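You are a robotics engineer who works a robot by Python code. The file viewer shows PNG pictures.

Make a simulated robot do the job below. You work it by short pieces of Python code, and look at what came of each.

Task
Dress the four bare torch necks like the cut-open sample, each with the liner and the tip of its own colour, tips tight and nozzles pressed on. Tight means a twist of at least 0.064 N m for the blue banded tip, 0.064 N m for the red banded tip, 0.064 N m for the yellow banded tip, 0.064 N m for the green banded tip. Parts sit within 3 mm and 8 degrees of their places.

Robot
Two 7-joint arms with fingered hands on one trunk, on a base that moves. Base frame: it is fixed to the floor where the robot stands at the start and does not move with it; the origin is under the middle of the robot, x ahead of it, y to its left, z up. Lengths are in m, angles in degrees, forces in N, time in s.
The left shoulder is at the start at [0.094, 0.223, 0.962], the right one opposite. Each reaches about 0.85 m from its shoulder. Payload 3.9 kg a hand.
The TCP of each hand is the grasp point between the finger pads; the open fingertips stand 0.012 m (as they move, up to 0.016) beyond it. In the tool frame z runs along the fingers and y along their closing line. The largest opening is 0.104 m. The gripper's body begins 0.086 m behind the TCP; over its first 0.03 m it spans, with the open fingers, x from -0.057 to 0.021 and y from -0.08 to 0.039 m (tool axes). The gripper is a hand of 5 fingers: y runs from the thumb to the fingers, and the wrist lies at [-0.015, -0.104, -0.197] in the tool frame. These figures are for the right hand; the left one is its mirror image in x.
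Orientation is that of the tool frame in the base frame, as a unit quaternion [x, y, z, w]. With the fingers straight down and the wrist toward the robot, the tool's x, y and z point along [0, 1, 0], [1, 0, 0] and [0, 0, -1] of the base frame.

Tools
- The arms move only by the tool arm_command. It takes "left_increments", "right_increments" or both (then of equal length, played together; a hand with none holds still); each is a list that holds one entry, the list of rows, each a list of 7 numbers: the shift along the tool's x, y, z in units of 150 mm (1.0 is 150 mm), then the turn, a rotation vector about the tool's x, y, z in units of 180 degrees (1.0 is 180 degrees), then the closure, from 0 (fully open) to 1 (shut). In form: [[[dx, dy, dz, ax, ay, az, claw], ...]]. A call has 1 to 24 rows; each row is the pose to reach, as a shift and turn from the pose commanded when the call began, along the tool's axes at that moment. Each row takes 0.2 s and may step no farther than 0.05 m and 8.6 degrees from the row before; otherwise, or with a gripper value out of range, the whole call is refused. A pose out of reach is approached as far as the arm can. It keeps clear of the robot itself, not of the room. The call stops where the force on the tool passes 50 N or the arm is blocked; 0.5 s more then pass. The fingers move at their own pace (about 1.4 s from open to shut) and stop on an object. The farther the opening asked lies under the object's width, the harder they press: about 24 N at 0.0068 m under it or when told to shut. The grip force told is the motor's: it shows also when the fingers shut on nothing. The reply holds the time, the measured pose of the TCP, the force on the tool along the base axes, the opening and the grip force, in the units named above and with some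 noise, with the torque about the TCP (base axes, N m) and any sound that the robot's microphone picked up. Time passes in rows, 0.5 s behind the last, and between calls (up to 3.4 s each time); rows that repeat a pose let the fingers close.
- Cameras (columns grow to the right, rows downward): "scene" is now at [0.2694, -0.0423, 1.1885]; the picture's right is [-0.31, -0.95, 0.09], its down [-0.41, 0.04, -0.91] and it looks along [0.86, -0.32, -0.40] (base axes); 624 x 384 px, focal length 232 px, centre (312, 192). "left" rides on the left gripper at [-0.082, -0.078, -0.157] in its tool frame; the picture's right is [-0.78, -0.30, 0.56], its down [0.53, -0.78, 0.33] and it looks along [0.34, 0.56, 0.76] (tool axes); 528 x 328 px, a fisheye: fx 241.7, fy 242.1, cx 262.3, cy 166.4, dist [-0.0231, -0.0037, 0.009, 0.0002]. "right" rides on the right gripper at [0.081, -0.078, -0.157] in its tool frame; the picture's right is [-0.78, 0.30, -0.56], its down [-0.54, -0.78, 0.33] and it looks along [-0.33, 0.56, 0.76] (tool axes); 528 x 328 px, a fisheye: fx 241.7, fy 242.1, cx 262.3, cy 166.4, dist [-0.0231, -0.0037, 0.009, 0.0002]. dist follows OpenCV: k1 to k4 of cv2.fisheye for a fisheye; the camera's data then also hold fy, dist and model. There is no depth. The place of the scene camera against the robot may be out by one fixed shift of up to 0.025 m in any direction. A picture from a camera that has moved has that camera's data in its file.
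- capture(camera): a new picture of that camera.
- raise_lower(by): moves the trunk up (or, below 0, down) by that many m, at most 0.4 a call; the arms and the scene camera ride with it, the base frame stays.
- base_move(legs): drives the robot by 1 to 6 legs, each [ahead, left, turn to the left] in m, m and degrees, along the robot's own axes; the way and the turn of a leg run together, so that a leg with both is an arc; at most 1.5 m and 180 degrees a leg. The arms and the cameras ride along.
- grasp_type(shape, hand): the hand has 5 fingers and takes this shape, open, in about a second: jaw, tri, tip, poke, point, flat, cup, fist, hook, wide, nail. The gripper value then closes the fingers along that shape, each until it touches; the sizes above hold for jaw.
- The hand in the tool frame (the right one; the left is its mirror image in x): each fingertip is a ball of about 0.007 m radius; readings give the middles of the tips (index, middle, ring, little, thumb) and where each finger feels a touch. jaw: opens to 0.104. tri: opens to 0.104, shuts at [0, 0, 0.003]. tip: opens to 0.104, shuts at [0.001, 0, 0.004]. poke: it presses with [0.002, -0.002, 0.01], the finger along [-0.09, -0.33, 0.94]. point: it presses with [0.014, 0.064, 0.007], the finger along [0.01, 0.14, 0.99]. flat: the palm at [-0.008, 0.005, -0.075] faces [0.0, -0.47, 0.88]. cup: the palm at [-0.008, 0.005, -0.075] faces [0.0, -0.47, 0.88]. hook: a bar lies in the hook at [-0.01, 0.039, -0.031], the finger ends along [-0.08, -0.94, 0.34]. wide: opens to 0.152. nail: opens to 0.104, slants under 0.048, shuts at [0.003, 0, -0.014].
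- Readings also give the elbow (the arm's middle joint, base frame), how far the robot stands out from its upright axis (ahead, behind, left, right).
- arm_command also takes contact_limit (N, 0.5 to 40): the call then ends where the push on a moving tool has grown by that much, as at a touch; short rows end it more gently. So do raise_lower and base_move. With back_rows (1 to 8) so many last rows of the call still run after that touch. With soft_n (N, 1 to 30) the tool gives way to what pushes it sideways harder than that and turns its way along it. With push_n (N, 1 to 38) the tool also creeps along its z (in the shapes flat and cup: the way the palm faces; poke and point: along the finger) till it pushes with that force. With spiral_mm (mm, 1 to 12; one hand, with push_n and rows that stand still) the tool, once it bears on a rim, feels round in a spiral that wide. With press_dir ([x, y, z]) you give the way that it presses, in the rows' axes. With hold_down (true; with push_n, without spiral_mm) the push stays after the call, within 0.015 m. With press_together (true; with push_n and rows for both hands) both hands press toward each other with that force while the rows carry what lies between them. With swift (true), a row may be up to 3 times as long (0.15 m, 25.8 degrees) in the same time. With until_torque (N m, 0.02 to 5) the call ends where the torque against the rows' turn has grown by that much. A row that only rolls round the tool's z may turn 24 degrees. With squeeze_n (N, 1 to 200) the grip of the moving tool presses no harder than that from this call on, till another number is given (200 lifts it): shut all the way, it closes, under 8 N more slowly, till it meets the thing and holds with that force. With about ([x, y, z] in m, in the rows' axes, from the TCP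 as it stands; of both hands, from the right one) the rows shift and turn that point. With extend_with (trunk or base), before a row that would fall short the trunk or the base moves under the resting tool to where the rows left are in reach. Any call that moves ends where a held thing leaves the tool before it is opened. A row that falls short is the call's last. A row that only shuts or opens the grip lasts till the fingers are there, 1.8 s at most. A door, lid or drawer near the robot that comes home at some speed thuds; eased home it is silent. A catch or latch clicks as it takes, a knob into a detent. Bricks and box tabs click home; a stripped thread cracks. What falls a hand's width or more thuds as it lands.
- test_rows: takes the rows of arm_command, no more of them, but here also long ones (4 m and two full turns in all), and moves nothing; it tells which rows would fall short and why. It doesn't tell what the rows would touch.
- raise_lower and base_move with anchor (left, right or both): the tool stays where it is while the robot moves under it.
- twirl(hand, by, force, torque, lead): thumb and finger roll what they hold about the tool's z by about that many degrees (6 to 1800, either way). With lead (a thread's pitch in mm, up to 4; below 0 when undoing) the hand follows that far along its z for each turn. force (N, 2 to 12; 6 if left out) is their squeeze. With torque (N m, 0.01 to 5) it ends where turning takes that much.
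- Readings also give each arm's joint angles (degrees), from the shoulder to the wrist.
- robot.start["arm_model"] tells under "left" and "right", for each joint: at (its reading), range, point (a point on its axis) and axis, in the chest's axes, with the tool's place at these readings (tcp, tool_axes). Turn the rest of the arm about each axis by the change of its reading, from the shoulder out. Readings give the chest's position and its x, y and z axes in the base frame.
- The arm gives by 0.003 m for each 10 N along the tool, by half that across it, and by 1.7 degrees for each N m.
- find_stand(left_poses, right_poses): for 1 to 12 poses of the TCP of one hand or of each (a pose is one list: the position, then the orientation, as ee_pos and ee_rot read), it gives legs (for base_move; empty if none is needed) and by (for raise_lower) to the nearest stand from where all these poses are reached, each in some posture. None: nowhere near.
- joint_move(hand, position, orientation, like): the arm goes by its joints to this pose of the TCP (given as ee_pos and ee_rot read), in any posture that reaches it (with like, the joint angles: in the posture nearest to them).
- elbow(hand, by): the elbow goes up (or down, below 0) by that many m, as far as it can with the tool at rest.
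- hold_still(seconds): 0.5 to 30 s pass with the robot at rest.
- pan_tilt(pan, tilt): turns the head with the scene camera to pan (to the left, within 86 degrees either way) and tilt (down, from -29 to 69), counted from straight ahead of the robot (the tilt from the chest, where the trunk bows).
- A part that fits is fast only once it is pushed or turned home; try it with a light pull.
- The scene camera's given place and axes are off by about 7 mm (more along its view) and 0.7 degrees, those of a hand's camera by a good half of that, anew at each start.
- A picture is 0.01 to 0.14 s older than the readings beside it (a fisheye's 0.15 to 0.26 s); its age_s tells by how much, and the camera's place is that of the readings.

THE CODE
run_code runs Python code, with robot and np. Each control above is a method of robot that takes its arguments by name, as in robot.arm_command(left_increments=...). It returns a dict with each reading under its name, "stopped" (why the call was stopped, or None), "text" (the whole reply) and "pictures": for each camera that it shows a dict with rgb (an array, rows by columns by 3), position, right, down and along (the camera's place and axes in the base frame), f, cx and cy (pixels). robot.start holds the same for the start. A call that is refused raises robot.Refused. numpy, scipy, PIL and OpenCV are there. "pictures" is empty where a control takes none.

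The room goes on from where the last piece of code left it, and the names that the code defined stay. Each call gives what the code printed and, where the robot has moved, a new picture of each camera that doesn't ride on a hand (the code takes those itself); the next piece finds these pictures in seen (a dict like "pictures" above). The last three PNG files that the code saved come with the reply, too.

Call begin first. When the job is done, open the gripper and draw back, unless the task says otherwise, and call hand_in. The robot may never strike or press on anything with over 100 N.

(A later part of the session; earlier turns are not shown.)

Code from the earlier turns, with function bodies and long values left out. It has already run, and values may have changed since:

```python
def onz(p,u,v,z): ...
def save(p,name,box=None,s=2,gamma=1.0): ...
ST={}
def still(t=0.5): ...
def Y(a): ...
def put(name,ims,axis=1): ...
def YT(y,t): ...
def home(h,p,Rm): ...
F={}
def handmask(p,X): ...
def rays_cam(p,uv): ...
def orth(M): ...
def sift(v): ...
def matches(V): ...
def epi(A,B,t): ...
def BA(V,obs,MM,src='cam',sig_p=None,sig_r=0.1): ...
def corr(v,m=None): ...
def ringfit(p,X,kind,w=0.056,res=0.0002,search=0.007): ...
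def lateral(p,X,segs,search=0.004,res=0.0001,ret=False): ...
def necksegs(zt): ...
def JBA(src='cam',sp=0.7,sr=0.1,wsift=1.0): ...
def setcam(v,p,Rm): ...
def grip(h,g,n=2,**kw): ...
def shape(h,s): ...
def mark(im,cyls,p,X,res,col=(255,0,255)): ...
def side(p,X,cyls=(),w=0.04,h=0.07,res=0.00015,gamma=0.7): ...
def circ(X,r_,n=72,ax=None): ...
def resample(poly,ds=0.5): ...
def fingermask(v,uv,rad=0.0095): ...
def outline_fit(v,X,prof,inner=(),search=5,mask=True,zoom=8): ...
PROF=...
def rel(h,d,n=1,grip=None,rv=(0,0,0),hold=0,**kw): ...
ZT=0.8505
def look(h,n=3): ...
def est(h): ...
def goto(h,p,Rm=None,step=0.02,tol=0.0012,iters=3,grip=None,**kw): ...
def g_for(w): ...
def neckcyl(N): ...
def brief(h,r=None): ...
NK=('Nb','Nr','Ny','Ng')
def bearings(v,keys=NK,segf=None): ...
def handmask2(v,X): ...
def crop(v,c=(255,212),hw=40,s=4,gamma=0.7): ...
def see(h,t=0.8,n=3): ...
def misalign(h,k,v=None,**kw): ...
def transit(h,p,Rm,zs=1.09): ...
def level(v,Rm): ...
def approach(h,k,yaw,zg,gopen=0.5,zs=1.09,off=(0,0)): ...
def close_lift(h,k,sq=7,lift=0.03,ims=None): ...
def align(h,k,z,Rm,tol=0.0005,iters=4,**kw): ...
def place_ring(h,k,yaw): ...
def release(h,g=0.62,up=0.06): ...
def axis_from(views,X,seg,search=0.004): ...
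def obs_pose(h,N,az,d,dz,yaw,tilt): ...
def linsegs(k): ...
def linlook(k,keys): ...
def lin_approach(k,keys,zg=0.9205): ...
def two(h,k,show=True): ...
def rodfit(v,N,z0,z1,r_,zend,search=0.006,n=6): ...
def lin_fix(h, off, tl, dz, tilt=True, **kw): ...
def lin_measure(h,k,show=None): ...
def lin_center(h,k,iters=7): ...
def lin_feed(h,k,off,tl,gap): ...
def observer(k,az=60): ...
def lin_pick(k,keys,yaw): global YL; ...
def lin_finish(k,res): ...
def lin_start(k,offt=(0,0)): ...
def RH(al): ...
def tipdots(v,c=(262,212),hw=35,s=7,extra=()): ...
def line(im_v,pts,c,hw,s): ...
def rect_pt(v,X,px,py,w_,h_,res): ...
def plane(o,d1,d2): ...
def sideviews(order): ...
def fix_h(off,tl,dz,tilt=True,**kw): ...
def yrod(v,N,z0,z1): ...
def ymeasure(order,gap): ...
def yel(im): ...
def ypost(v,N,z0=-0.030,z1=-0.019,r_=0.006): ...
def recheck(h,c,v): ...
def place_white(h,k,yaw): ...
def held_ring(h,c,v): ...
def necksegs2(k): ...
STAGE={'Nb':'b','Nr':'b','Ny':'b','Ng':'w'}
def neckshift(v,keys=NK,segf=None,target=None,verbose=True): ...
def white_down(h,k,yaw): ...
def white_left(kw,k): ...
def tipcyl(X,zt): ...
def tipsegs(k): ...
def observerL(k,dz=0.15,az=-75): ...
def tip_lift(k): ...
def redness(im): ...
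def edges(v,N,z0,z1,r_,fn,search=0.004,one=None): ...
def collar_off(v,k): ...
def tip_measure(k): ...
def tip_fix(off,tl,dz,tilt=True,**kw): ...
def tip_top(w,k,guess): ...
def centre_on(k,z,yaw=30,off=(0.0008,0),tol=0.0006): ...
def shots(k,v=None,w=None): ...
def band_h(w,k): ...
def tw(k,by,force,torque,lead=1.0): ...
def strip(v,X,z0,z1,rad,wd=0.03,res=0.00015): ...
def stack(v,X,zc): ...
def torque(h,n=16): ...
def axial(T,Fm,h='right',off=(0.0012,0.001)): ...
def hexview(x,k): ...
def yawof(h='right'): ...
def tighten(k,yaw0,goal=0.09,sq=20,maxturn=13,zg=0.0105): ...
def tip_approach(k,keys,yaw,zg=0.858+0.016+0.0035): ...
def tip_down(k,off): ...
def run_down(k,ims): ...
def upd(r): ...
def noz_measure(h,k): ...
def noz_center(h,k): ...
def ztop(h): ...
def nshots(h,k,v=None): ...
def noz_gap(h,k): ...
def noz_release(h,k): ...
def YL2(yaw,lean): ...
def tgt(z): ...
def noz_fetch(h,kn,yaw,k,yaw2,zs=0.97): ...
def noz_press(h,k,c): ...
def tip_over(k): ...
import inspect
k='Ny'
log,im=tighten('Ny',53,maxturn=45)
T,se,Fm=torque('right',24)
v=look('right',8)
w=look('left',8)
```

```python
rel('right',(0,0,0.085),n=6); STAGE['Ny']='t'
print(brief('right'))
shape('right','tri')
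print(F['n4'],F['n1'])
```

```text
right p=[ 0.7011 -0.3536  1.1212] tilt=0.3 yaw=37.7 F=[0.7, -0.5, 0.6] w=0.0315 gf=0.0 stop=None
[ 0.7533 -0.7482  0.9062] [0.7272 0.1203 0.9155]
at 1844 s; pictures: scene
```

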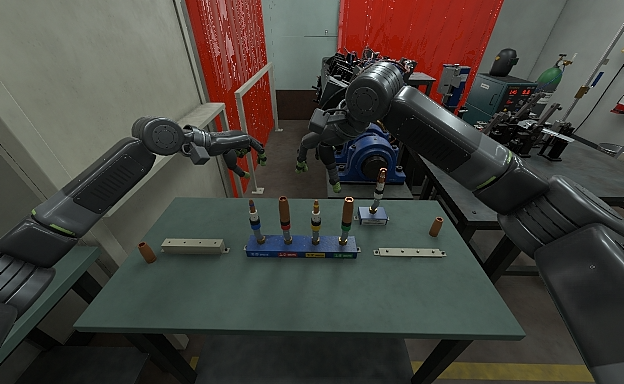

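```python
off,zb=noz_fetch('right','n4',25,'Ny',35,zs=1.13)
print(off,zb,brief('right'))
```

```text
n4 [ 0.751  -0.7441  0.9155] 1.52
  left [ -0.9   2.6 -31.4]
  left [-0.1 -0.5 -1.2]
  left [0.1 0.1 0.1]
right p=[ 0.7501 -0.744   0.8918] tilt=0.2 yaw=25.0 F=[-0.1, -0.2, 0.7] w=0.0152 gf=6.2 stop=None [[0.0066, 0.0103, 0.005], [-0.0063, 0.0102, 0.0044], None, None, [-0.0008, -0.0133, 0.0024]]
held [  0.6  -1.8 -23.5] right p=[ 0.7496 -0.744   0.9204] tilt=0.2 yaw=25.0 F=[-0.7, -0.1, -0.5] w=0.0147 gf=8.6 stop=None
    right nozzle 1.3 0.9 collar 0.7 diffuser 0.4 row 0.6
    left nozzle -0.7 0.4 collar 1.5 diffuser -0.8 row -0.7
 bottom off [ 0.12 -0.58] bottom z 1.0653 top 1.1303 0.0148 9.2 [0.0, -0.1, -1.12]
    right nozzle -0.8 -1.1 collar 0.8 diffuser 0.5 row 0.4
    left nozzle -0.8 -1.0 collar 1.5 diffuser -1.0 row -0.8
 bottom off [-0.31  1.52] bottom z 1.0197 top 1.0847 0.0152 9.0 [0.02, -0.06, -0.73]
    right nozzle 3.6 0.0 collar 0.3 diffuser -0.3 row 0.1
    left nozzle -0.8 -1.0 collar 1.5 diffuser -0.9 row -0.6
 bottom off [0.26 0.01] bottom z 1.0201 top 1.0851 0.0152 8.9 [0.19, 0.08, -0.69]
[0.0003 0.    ] 1.0200863491000465 right p=[ 0.7022 -0.3505  1.0616] tilt=0.5 yaw=35.2 F=[0.0, -0.3, -0.9] w=0.0152 gf=8.9 stop=None
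at 1874 s; pictures: scene, b.png, a.png
```

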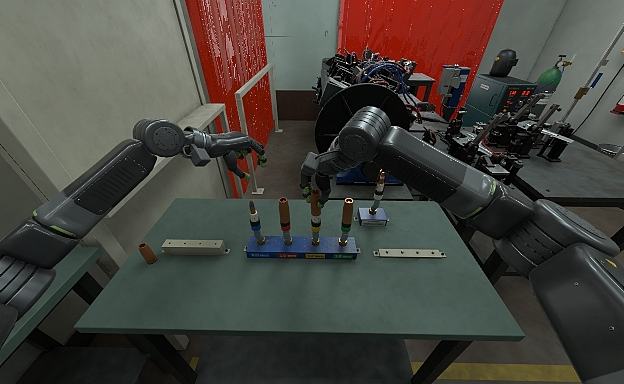

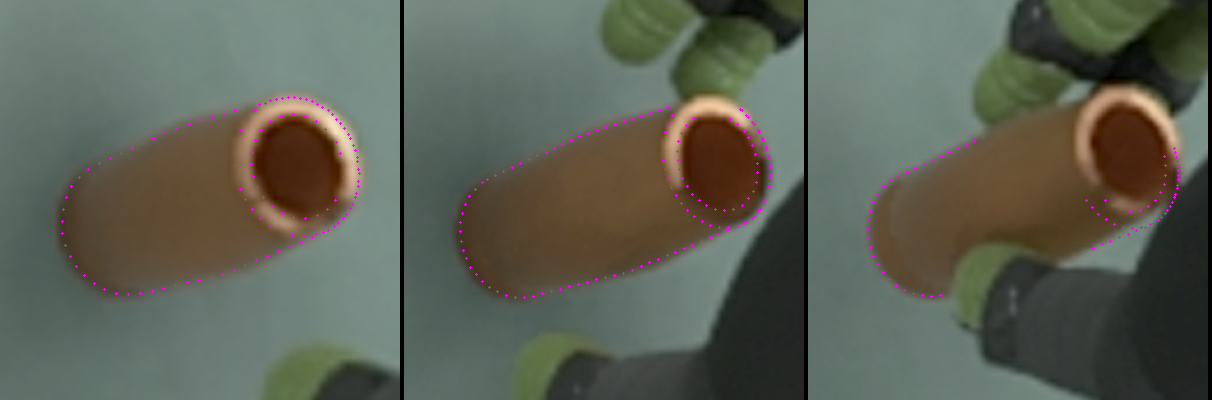

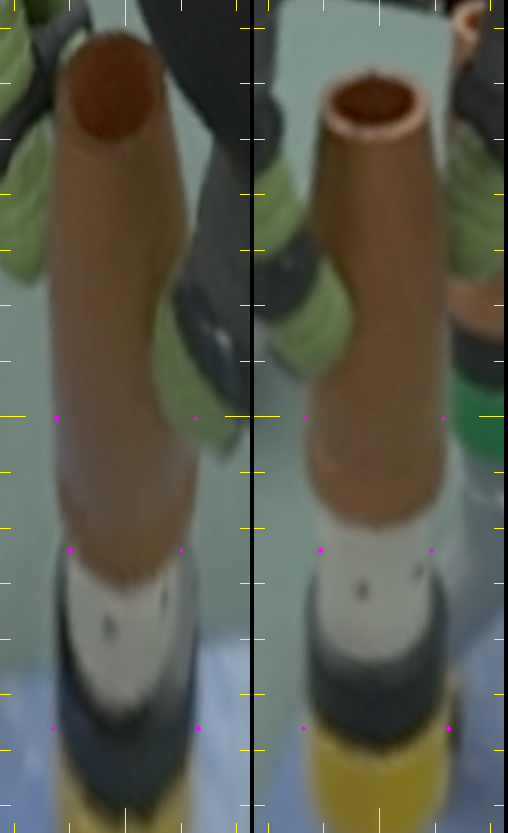

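```python
ok=noz_press('right','Ny',(0,-0.0003));print(ok,brief('right'))
```

```text
bottom 1.0086 [0.2, 0.23, -0.19]
None bottom by hand 1.0016 by picture -24.1 [-0.3, 0.32, 4.85] 18.9
None bottom by hand 1.0006 by picture -25.1 [-0.76, -1.35, 9.05] 18.8
None bottom by hand 0.9996 by picture -25.6 [0.55, -0.96, 13.36] 19.5
None bottom by hand 0.9942 by picture -30.6 [-0.42, -1.54, 11.32] 19.4
  NEW heard snap
None bottom by hand 0.9927 by picture -32.0 [0.37, -1.12, 13.37] 18.7
home -32.800000000000004 [-0.18, -0.78, 14.54]
True right p=[ 0.7021 -0.3523  1.0335] tilt=1.0 yaw=35.1 F=[-0.8, -1.5, 14.4] w=0.0138 gf=18.7 stop=None
at 1891 s; pictures: scene, a.png
```

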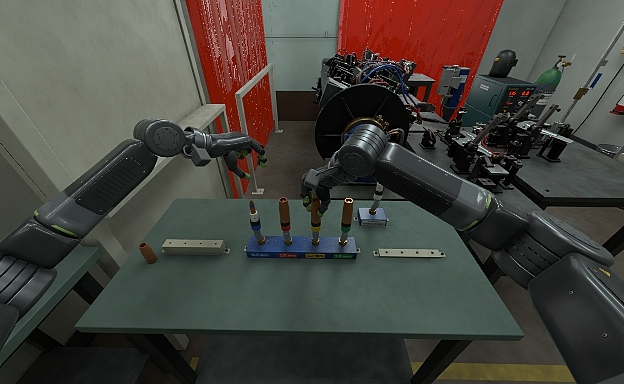

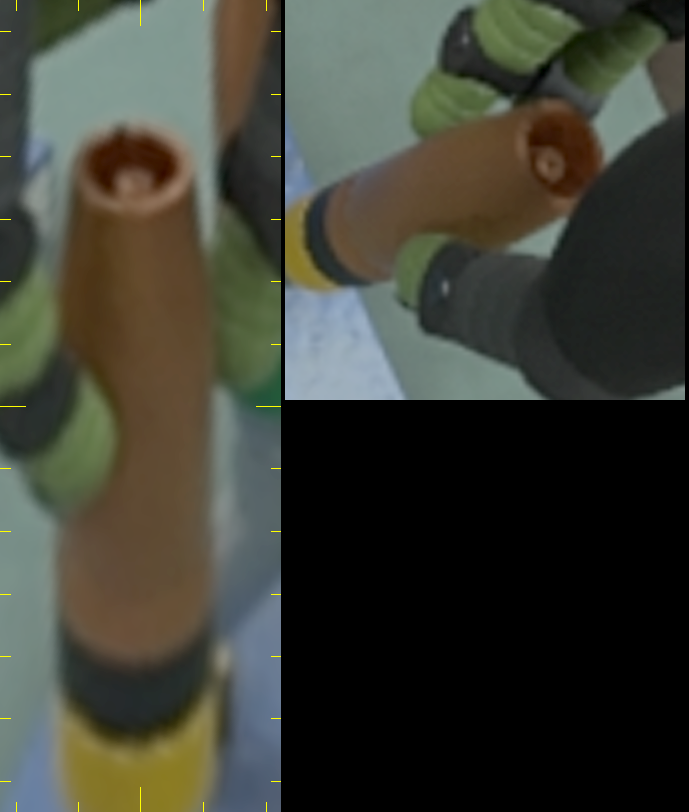

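```python
w=noz_release('right','Ny');put('a',[nshots('right','Ny')])
transit('left',(0.70,0.02,1.11),Y(-30),zs=1.12);print(brief('left'))
p_,R_=obs_pose('right',F['Nb'],60,0.2,0.18,35,26);print(p_)
```

```text
nozzle bottom -32.1
left p=[0.6989 0.0195 1.1114] tilt=0.1 yaw=-29.9 F=[0.6, 0.0, 0.3] w=0.0342 gf=0.1 stop=None
[ 0.7766 -0.353   1.1024]
at 1900 s; pictures: scene, a.png
```

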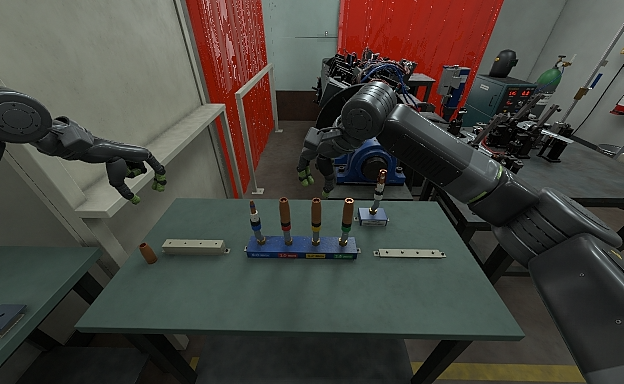

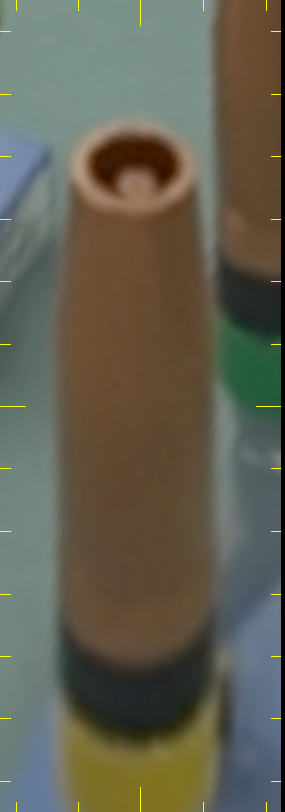

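```python
grip('right',0.72,1)
transit('right',p_,R_,zs=1.12);print(brief('right'),ST['right_joint angles'])
w=see('right');save('a',w['rgb']) if False else None
F['n1']=np.array([0.7295,0.1205,0.9155])
transit('left',F['n1']+[0,0,0.04],Y(-20),zs=1.09)
v=see('left');X,s,im=outline_fit(v,F['n1'],*PROF['n'],search=7);print(X,s,brief('left'),ST['left_joint angles'])
put('a',[w['rgb']]);put('b',[v['rgb'],im])
```

```text
right p=[ 0.7765 -0.3516  1.1029] tilt=25.8 yaw=34.4 F=[0.4, 0.4, 0.4] w=0.0289 gf=0.1 stop=None [72.8, 27.1, -58.1, 89.4, 56.6, -50.9, 16.6]
[0.7274 0.1205 0.9155] 1.1489655 left p=[0.7301 0.1204 0.9545] tilt=0.2 yaw=-20.1 F=[1.4, -0.4, 0.6] w=0.0342 gf=0.1 stop=None [53.6, 71.4, -51.2, 85.7, 81.5, -54.8, -5.0]
at 1908 s; pictures: scene, a.png, b.png
```

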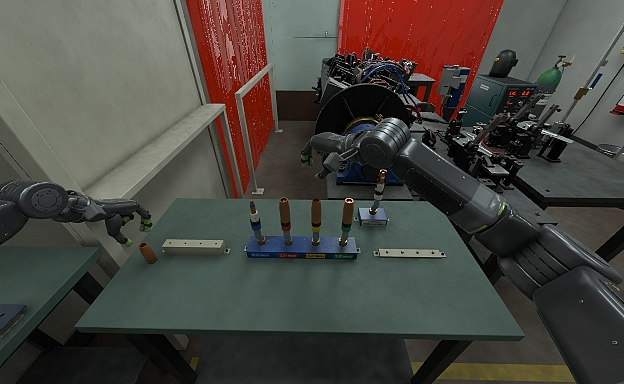

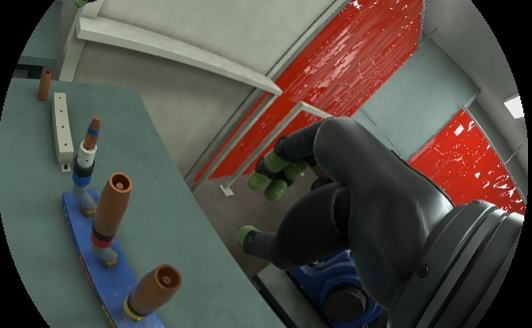

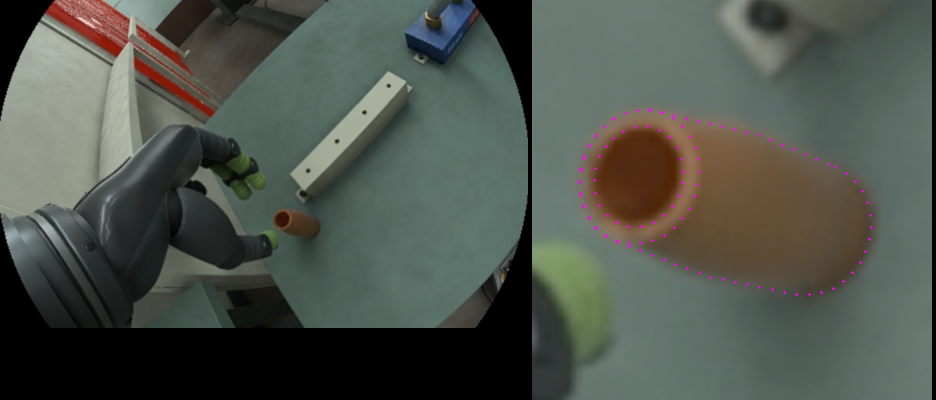

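```python
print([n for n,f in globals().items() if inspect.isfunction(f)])
save_=crop(v,(305,190),40,8);put('a',[save_])
```

```text
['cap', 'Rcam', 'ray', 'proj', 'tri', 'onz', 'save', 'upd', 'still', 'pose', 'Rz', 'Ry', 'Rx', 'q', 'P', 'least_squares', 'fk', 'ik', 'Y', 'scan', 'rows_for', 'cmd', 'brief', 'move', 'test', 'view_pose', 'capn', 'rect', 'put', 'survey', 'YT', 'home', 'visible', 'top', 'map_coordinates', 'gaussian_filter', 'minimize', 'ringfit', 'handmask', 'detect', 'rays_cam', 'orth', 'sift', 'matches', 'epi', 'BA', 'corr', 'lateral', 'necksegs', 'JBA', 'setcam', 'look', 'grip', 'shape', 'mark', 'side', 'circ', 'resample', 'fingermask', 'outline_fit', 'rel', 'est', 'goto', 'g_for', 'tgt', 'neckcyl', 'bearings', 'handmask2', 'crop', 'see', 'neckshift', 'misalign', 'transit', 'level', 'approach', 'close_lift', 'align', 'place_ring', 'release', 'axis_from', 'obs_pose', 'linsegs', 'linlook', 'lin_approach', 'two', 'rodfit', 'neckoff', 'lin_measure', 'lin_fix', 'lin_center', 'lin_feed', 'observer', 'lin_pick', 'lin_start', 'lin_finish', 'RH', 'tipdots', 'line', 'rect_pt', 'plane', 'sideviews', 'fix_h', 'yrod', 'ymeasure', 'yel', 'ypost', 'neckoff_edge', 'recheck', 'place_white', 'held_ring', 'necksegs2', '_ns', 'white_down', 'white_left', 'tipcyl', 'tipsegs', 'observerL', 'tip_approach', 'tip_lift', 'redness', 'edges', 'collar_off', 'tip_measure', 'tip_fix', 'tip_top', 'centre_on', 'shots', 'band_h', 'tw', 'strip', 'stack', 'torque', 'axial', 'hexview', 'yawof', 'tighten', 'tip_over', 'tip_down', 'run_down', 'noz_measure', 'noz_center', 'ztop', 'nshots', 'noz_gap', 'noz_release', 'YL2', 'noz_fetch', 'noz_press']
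at 1908 s; pictures: a.png
```

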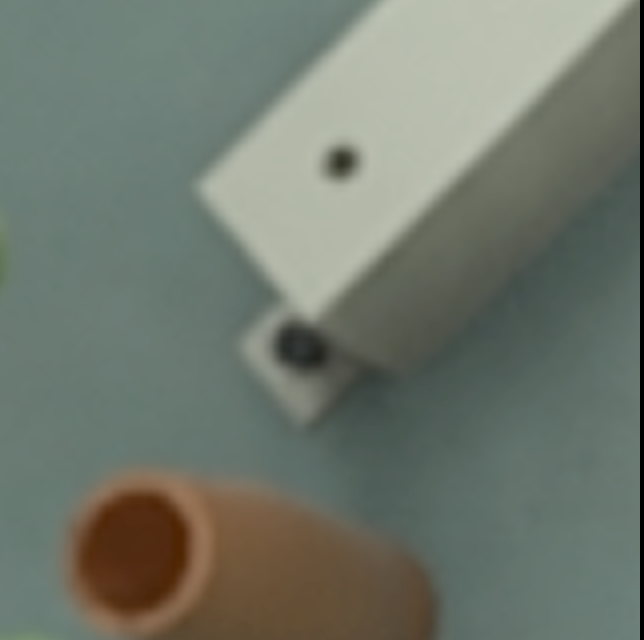

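```python
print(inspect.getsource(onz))
for px in [(195,188),(312,320)]:
    uv=(265+px[0]/8,150+px[1]/8);print(onz(v,uv,ZT+0.035))
print(onz(v,(265+405/8,150+378/8),ZT))
print({k_:ST[k_] for k_ in ST if 'left' in k_ and ('tip' in k_ or 'finger' in k_)})
for yaw in(-20,-10,0):
    print(yaw,[(np.r_[X[:2],0.892]+Y(yaw)@np.array(t)).round(4) for t in [(-0.0066,0.033,0.005),(0.007,0.033,0.005)]])
```

```text
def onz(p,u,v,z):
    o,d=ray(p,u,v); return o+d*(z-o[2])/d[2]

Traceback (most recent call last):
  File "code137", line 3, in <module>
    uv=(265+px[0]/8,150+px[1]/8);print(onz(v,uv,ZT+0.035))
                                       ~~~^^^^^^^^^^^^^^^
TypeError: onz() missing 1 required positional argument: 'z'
at 1908 s; pictures: none, as the robot has not moved
```

```python
for px in [(195,188),(312,320)]:
    uv=(265+px[0]/8,150+px[1]/8);print(onz(v,*uv,ZT+0.035))
print(onz(v,265+405/8,150+378/8,ZT))
print({k_:ST[k_] for k_ in ST if 'left' in k_ and ('tip' in k_ or 'finger' in k_)})
for yaw in(-20,-10,0):
    print(yaw,[(np.r_[X[:2],0.892]+Y(yaw)@np.array(t)).round(4) for t in [(-0.0066,0.033,0.005),(0.007,0.033,0.005)]])
```

```text
[0.774  0.0869 0.8855]
[0.7462 0.0894 0.8855]
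[0.7469 0.0896 0.8505]
{'left_finger_force': 0.1, 'left_fingertips': [[-0.0085, 0.0249, 0.0038], [0.0078, 0.0241, 0.0043], [0.0251, -0.0071, -0.0552], [0.0356, -0.0094, -0.0622], [-0.0004, -0.0264, 0.0033]]}
-20 [array([0.7562, 0.103 , 0.887 ]), array([0.7608, 0.1157, 0.887 ])]
-10 [array([0.7588, 0.1082, 0.887 ]), array([0.7611, 0.1216, 0.887 ])]
0 [array([0.7604, 0.1139, 0.887 ]), array([0.7604, 0.1275, 0.887 ])]
at 1908 s; pictures: none, as the robot has not moved
```

```python
F['n1']=X.copy()
off,zb=noz_fetch('left','n1',-15,'Nb',-35,zs=0.95)
print(off,zb,brief('left'))
```

```text
n1 [0.7273 0.1201 0.9155] 1.16
  left [ -0.    0.5 -31.4]
  left [-1.  -0.6 -0.3]
  left [ 0.1 -0.6  0.1]
left p=[0.7269 0.1201 0.8915] tilt=0.1 yaw=-15.0 F=[-0.6, -0.8, 0.5] w=0.0178 gf=8.1 stop=None [[-0.0062, 0.0087, 0.0045], [0.0074, 0.0088, 0.0037], None, None, [-0.0002, -0.0152, 0.0031]]
held [ -1.3  -1.9 -23.7] left p=[0.7274 0.1204 0.921 ] tilt=0.1 yaw=-15.0 F=[-0.2, -0.1, -0.6] w=0.017 gf=8.8 stop=None
    left nozzle -2.4 -2.5 collar -0.7 diffuser -0.3 row -0.5
    right nozzle -0.1 -0.0 collar 0.8 diffuser 0.4 row 0.5
 bottom off [0.53 2.05] bottom z 1.0646 top 1.1296 0.017 9.2 [0.1, -0.03, -0.94]
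    left nozzle -0.7 -1.2 collar 0.4 diffuser 0.4 row -0.1
    right nozzle 0.8 0.7 collar 0.9 diffuser 0.5 row 0.6
 bottom off [1.14 1.6 ] bottom z 1.0194 top 1.0844 0.0164 8.8 [-0.28, -0.04, -1.0]
    left nozzle -0.4 -0.7 collar -0.8 diffuser -0.7 row -0.9
    right nozzle 0.4 0.4 collar 0.6 diffuser 0.2 row 0.4
 bottom off [-0.16 -0.32] bottom z 1.0201 top 1.0851 0.0164 9.0 [-0.03, -0.09, -0.72]
[-0.0002 -0.0003] 1.0200905578087978 left p=[ 0.721  -0.1946  1.0602] tilt=0.1 yaw=-35.2 F=[-0.3, -0.1, -0.8] w=0.0164 gf=9.0 stop=None
at 1933 s; pictures: scene, b.png, a.png
```

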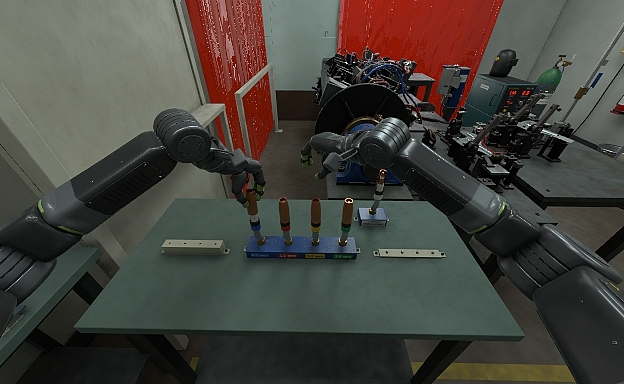

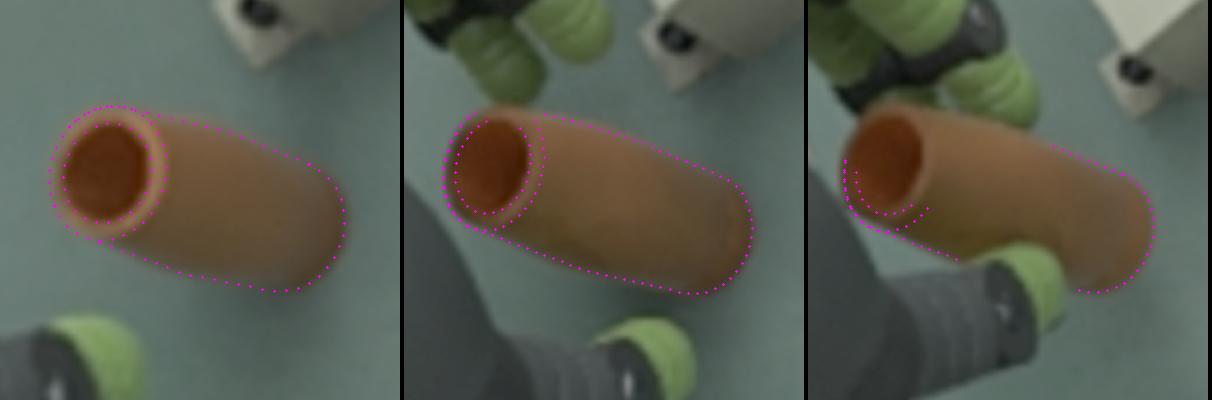

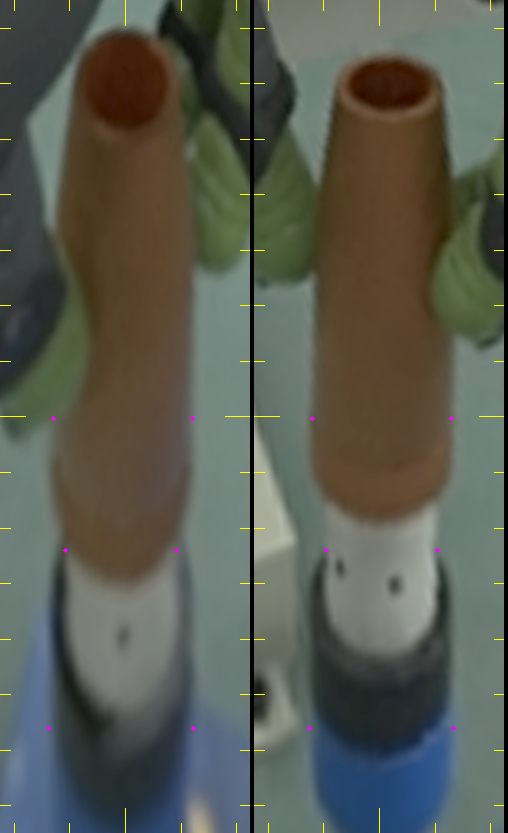

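```python
ok=noz_press('left','Nb',(0,0));print(ok,brief('left'))
```

```text
bottom 1.0090 [0.33, -0.05, -0.12]
None bottom by hand 1.0022 by picture -22.9 [0.74, 0.11, 4.93] 19.0
None bottom by hand 1.0007 by picture -23.9 [-0.91, 1.51, 9.3] 18.8
None bottom by hand 0.9984 by picture -25.4 [-0.69, 0.77, 13.25] 19.3
None bottom by hand 0.9947 by picture -31.0 [0.52, 0.22, 10.95] 18.6
  NEW heard snap
None bottom by hand 0.9922 by picture -32.2 [-0.1, 0.72, 13.45] 18.7
home -31.6 [-0.77, 0.53, 14.98]
True left p=[ 0.7222 -0.1956  1.0322] tilt=0.8 yaw=-35.2 F=[-1.5, 0.2, 14.8] w=0.0158 gf=19.2 stop=None
at 1949 s; pictures: scene, a.png
```

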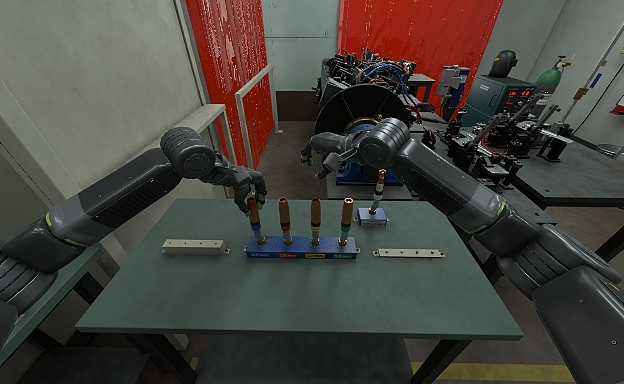

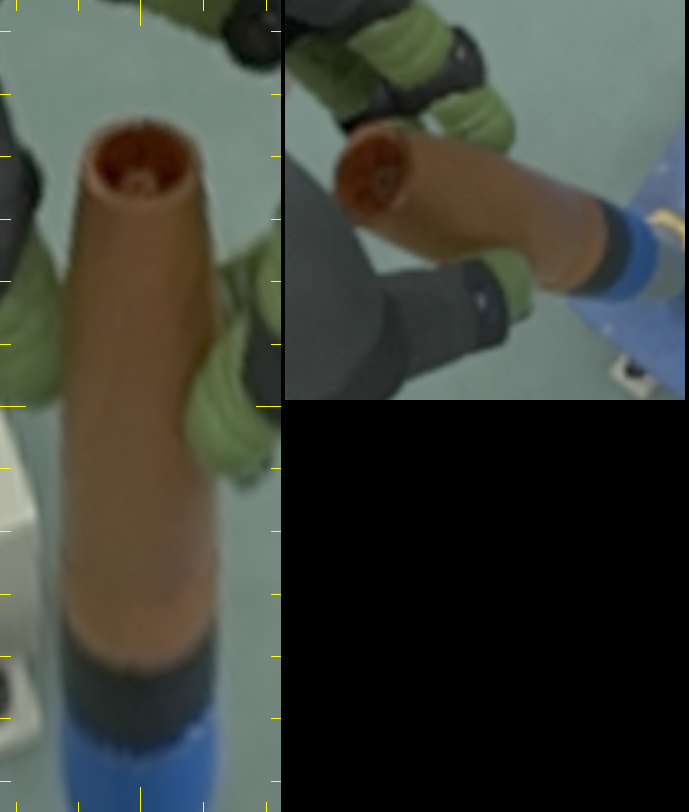

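```python
w=noz_release('left','Nb')
transit('left',(0.58,0.02,1.15),Y(-25),zs=1.15);print(brief('left'))
C=(F['Nr']+F['Ny'])/2+[0.0,-0.04,0]
p_,R_=obs_pose('right',C,-6,0.27,0.20,25,22);print(p_)
transit('right',p_,R_,zs=1.14);print(brief('right'))
v=see('right');v=look('right',8)
ims=[]
for kk in NK:
    ims.append(side(v,F[kk]+[0,0,-0.012],[],w=0.04,h=0.12,res=0.00018))
ims.append(side(v,np.array([0.812,-0.562,F['Ng'][2]-0.012+0.004]),[],w=0.05,h=0.12,res=0.00018))
put('a',ims);put('b',[v['rgb']])
```

```text
nozzle bottom -32.0
left p=[0.581  0.0176 1.1493] tilt=0.3 yaw=-24.9 F=[-0.4, -0.4, 0.4] w=0.0464 gf=0.0 stop=None
[ 0.588  -0.3417  1.113 ]
right p=[ 0.5861 -0.3406  1.1118] tilt=21.5 yaw=25.0 F=[-0.1, 0.2, 0.0] w=0.0289 gf=0.0 stop=None
at 1961 s; pictures: scene, a.png, b.png
```

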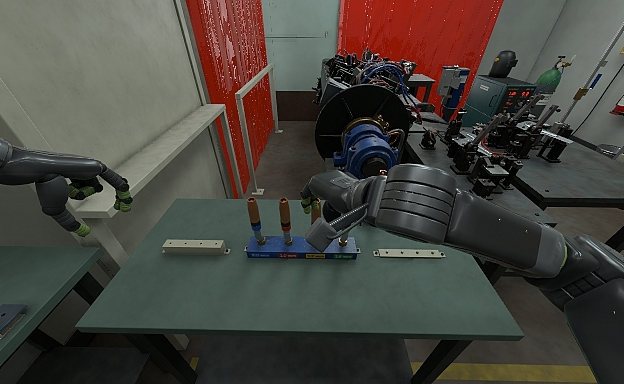

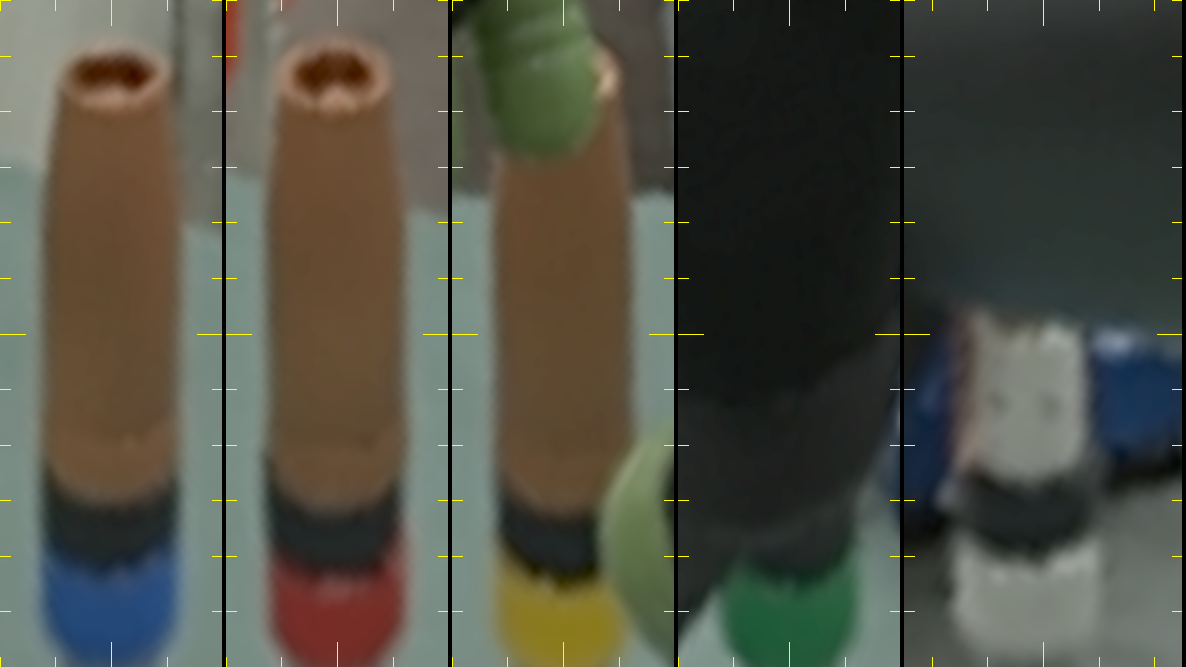

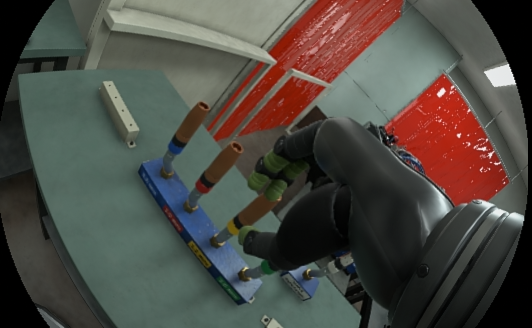

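```python
p_,R_=obs_pose('right',F['Ng']+[0.03,-0.03,0],22,0.27,0.20,35,22);print(p_)
p_=np.array([0.62,-0.62,1.125]);R_=YT(15,22)
transit('right',p_,R_,zs=1.14);print(brief('right'))
v=see('right');v=look('right',8)
ims=[]
for kk in NK:
    ims.append(side(v,F[kk]+[0,0,-0.012],[],w=0.04,h=0.12,res=0.00018))
ims.append(side(v,np.array([0.812,-0.562,F['Ng'][2]-0.012+0.004]),[],w=0.05,h=0.12,res=0.00018))
put('a',ims);put('b',[v['rgb']])
```

```text
[ 0.6233 -0.5544  1.1132]
right p=[ 0.6196 -0.6186  1.1235] tilt=22.1 yaw=14.9 F=[-0.4, 0.1, 0.7] w=0.0289 gf=0.0 stop=None
at 1965 s; pictures: scene, a.png, b.png
```

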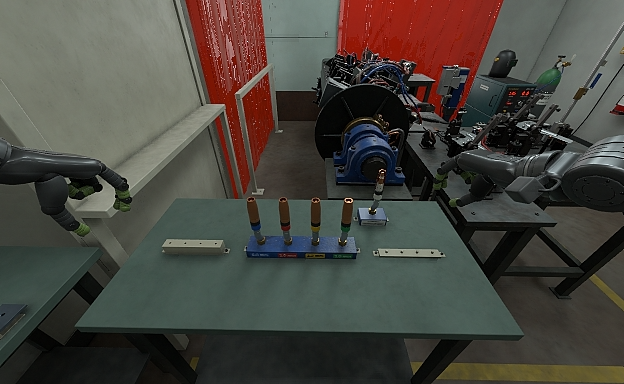

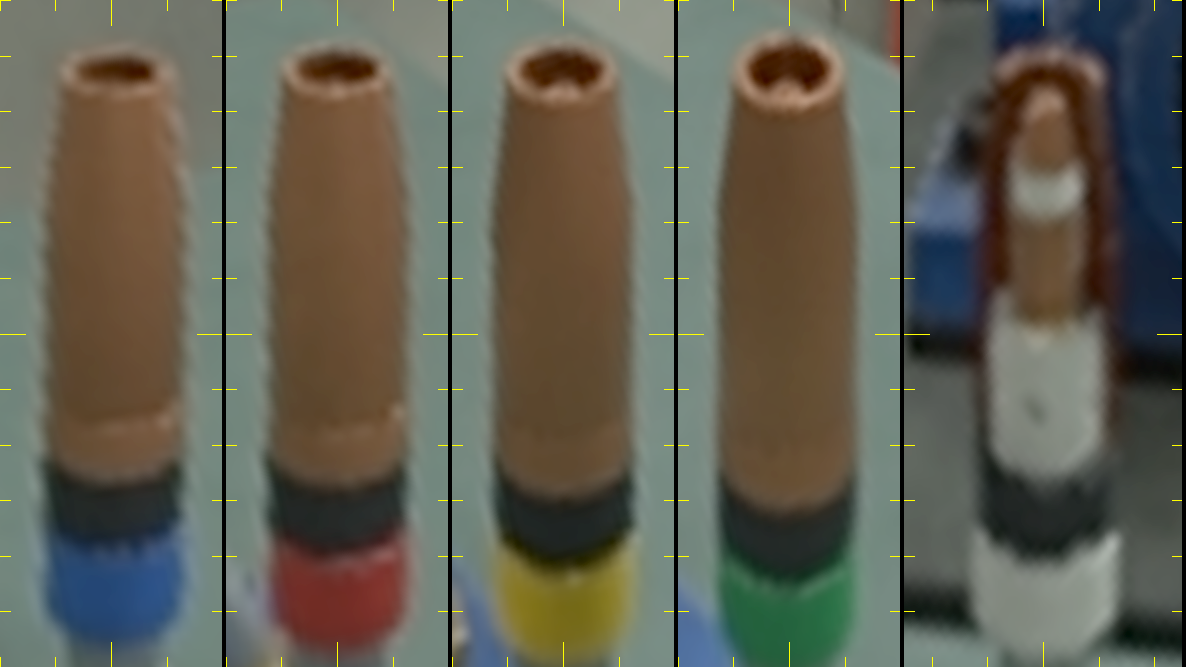

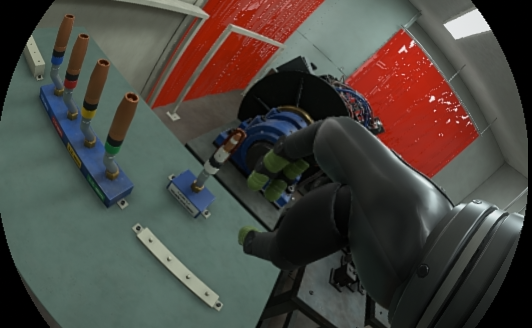

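```python
rel('right',(-0.04,0,0.03),n=3)
grip('right',0.0,3);grip('left',0.0,3)
still(3)
print(brief('right'));print(brief('left'))
```

```text
right p=[ 0.5795 -0.62    1.1522] tilt=22.1 yaw=15.0 F=[0.9, 0.5, -0.3] w=0.0977 gf=0.0 stop=None
left p=[0.5799 0.0187 1.1491] tilt=0.3 yaw=-24.9 F=[-0.1, -0.6, -0.5] w=0.0967 gf=0.1 stop=None
at 1982 s; pictures: scene
```

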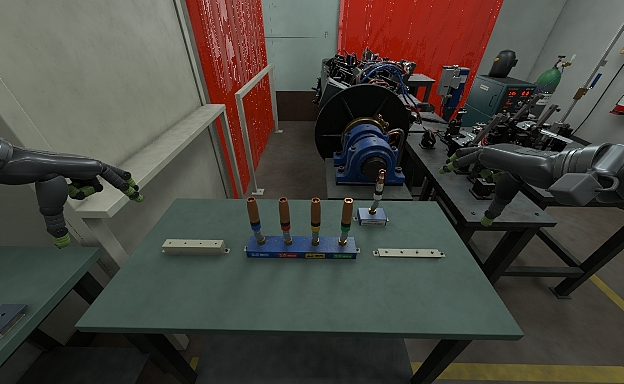

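Request:
hand_in()

```text
Handed in.
```

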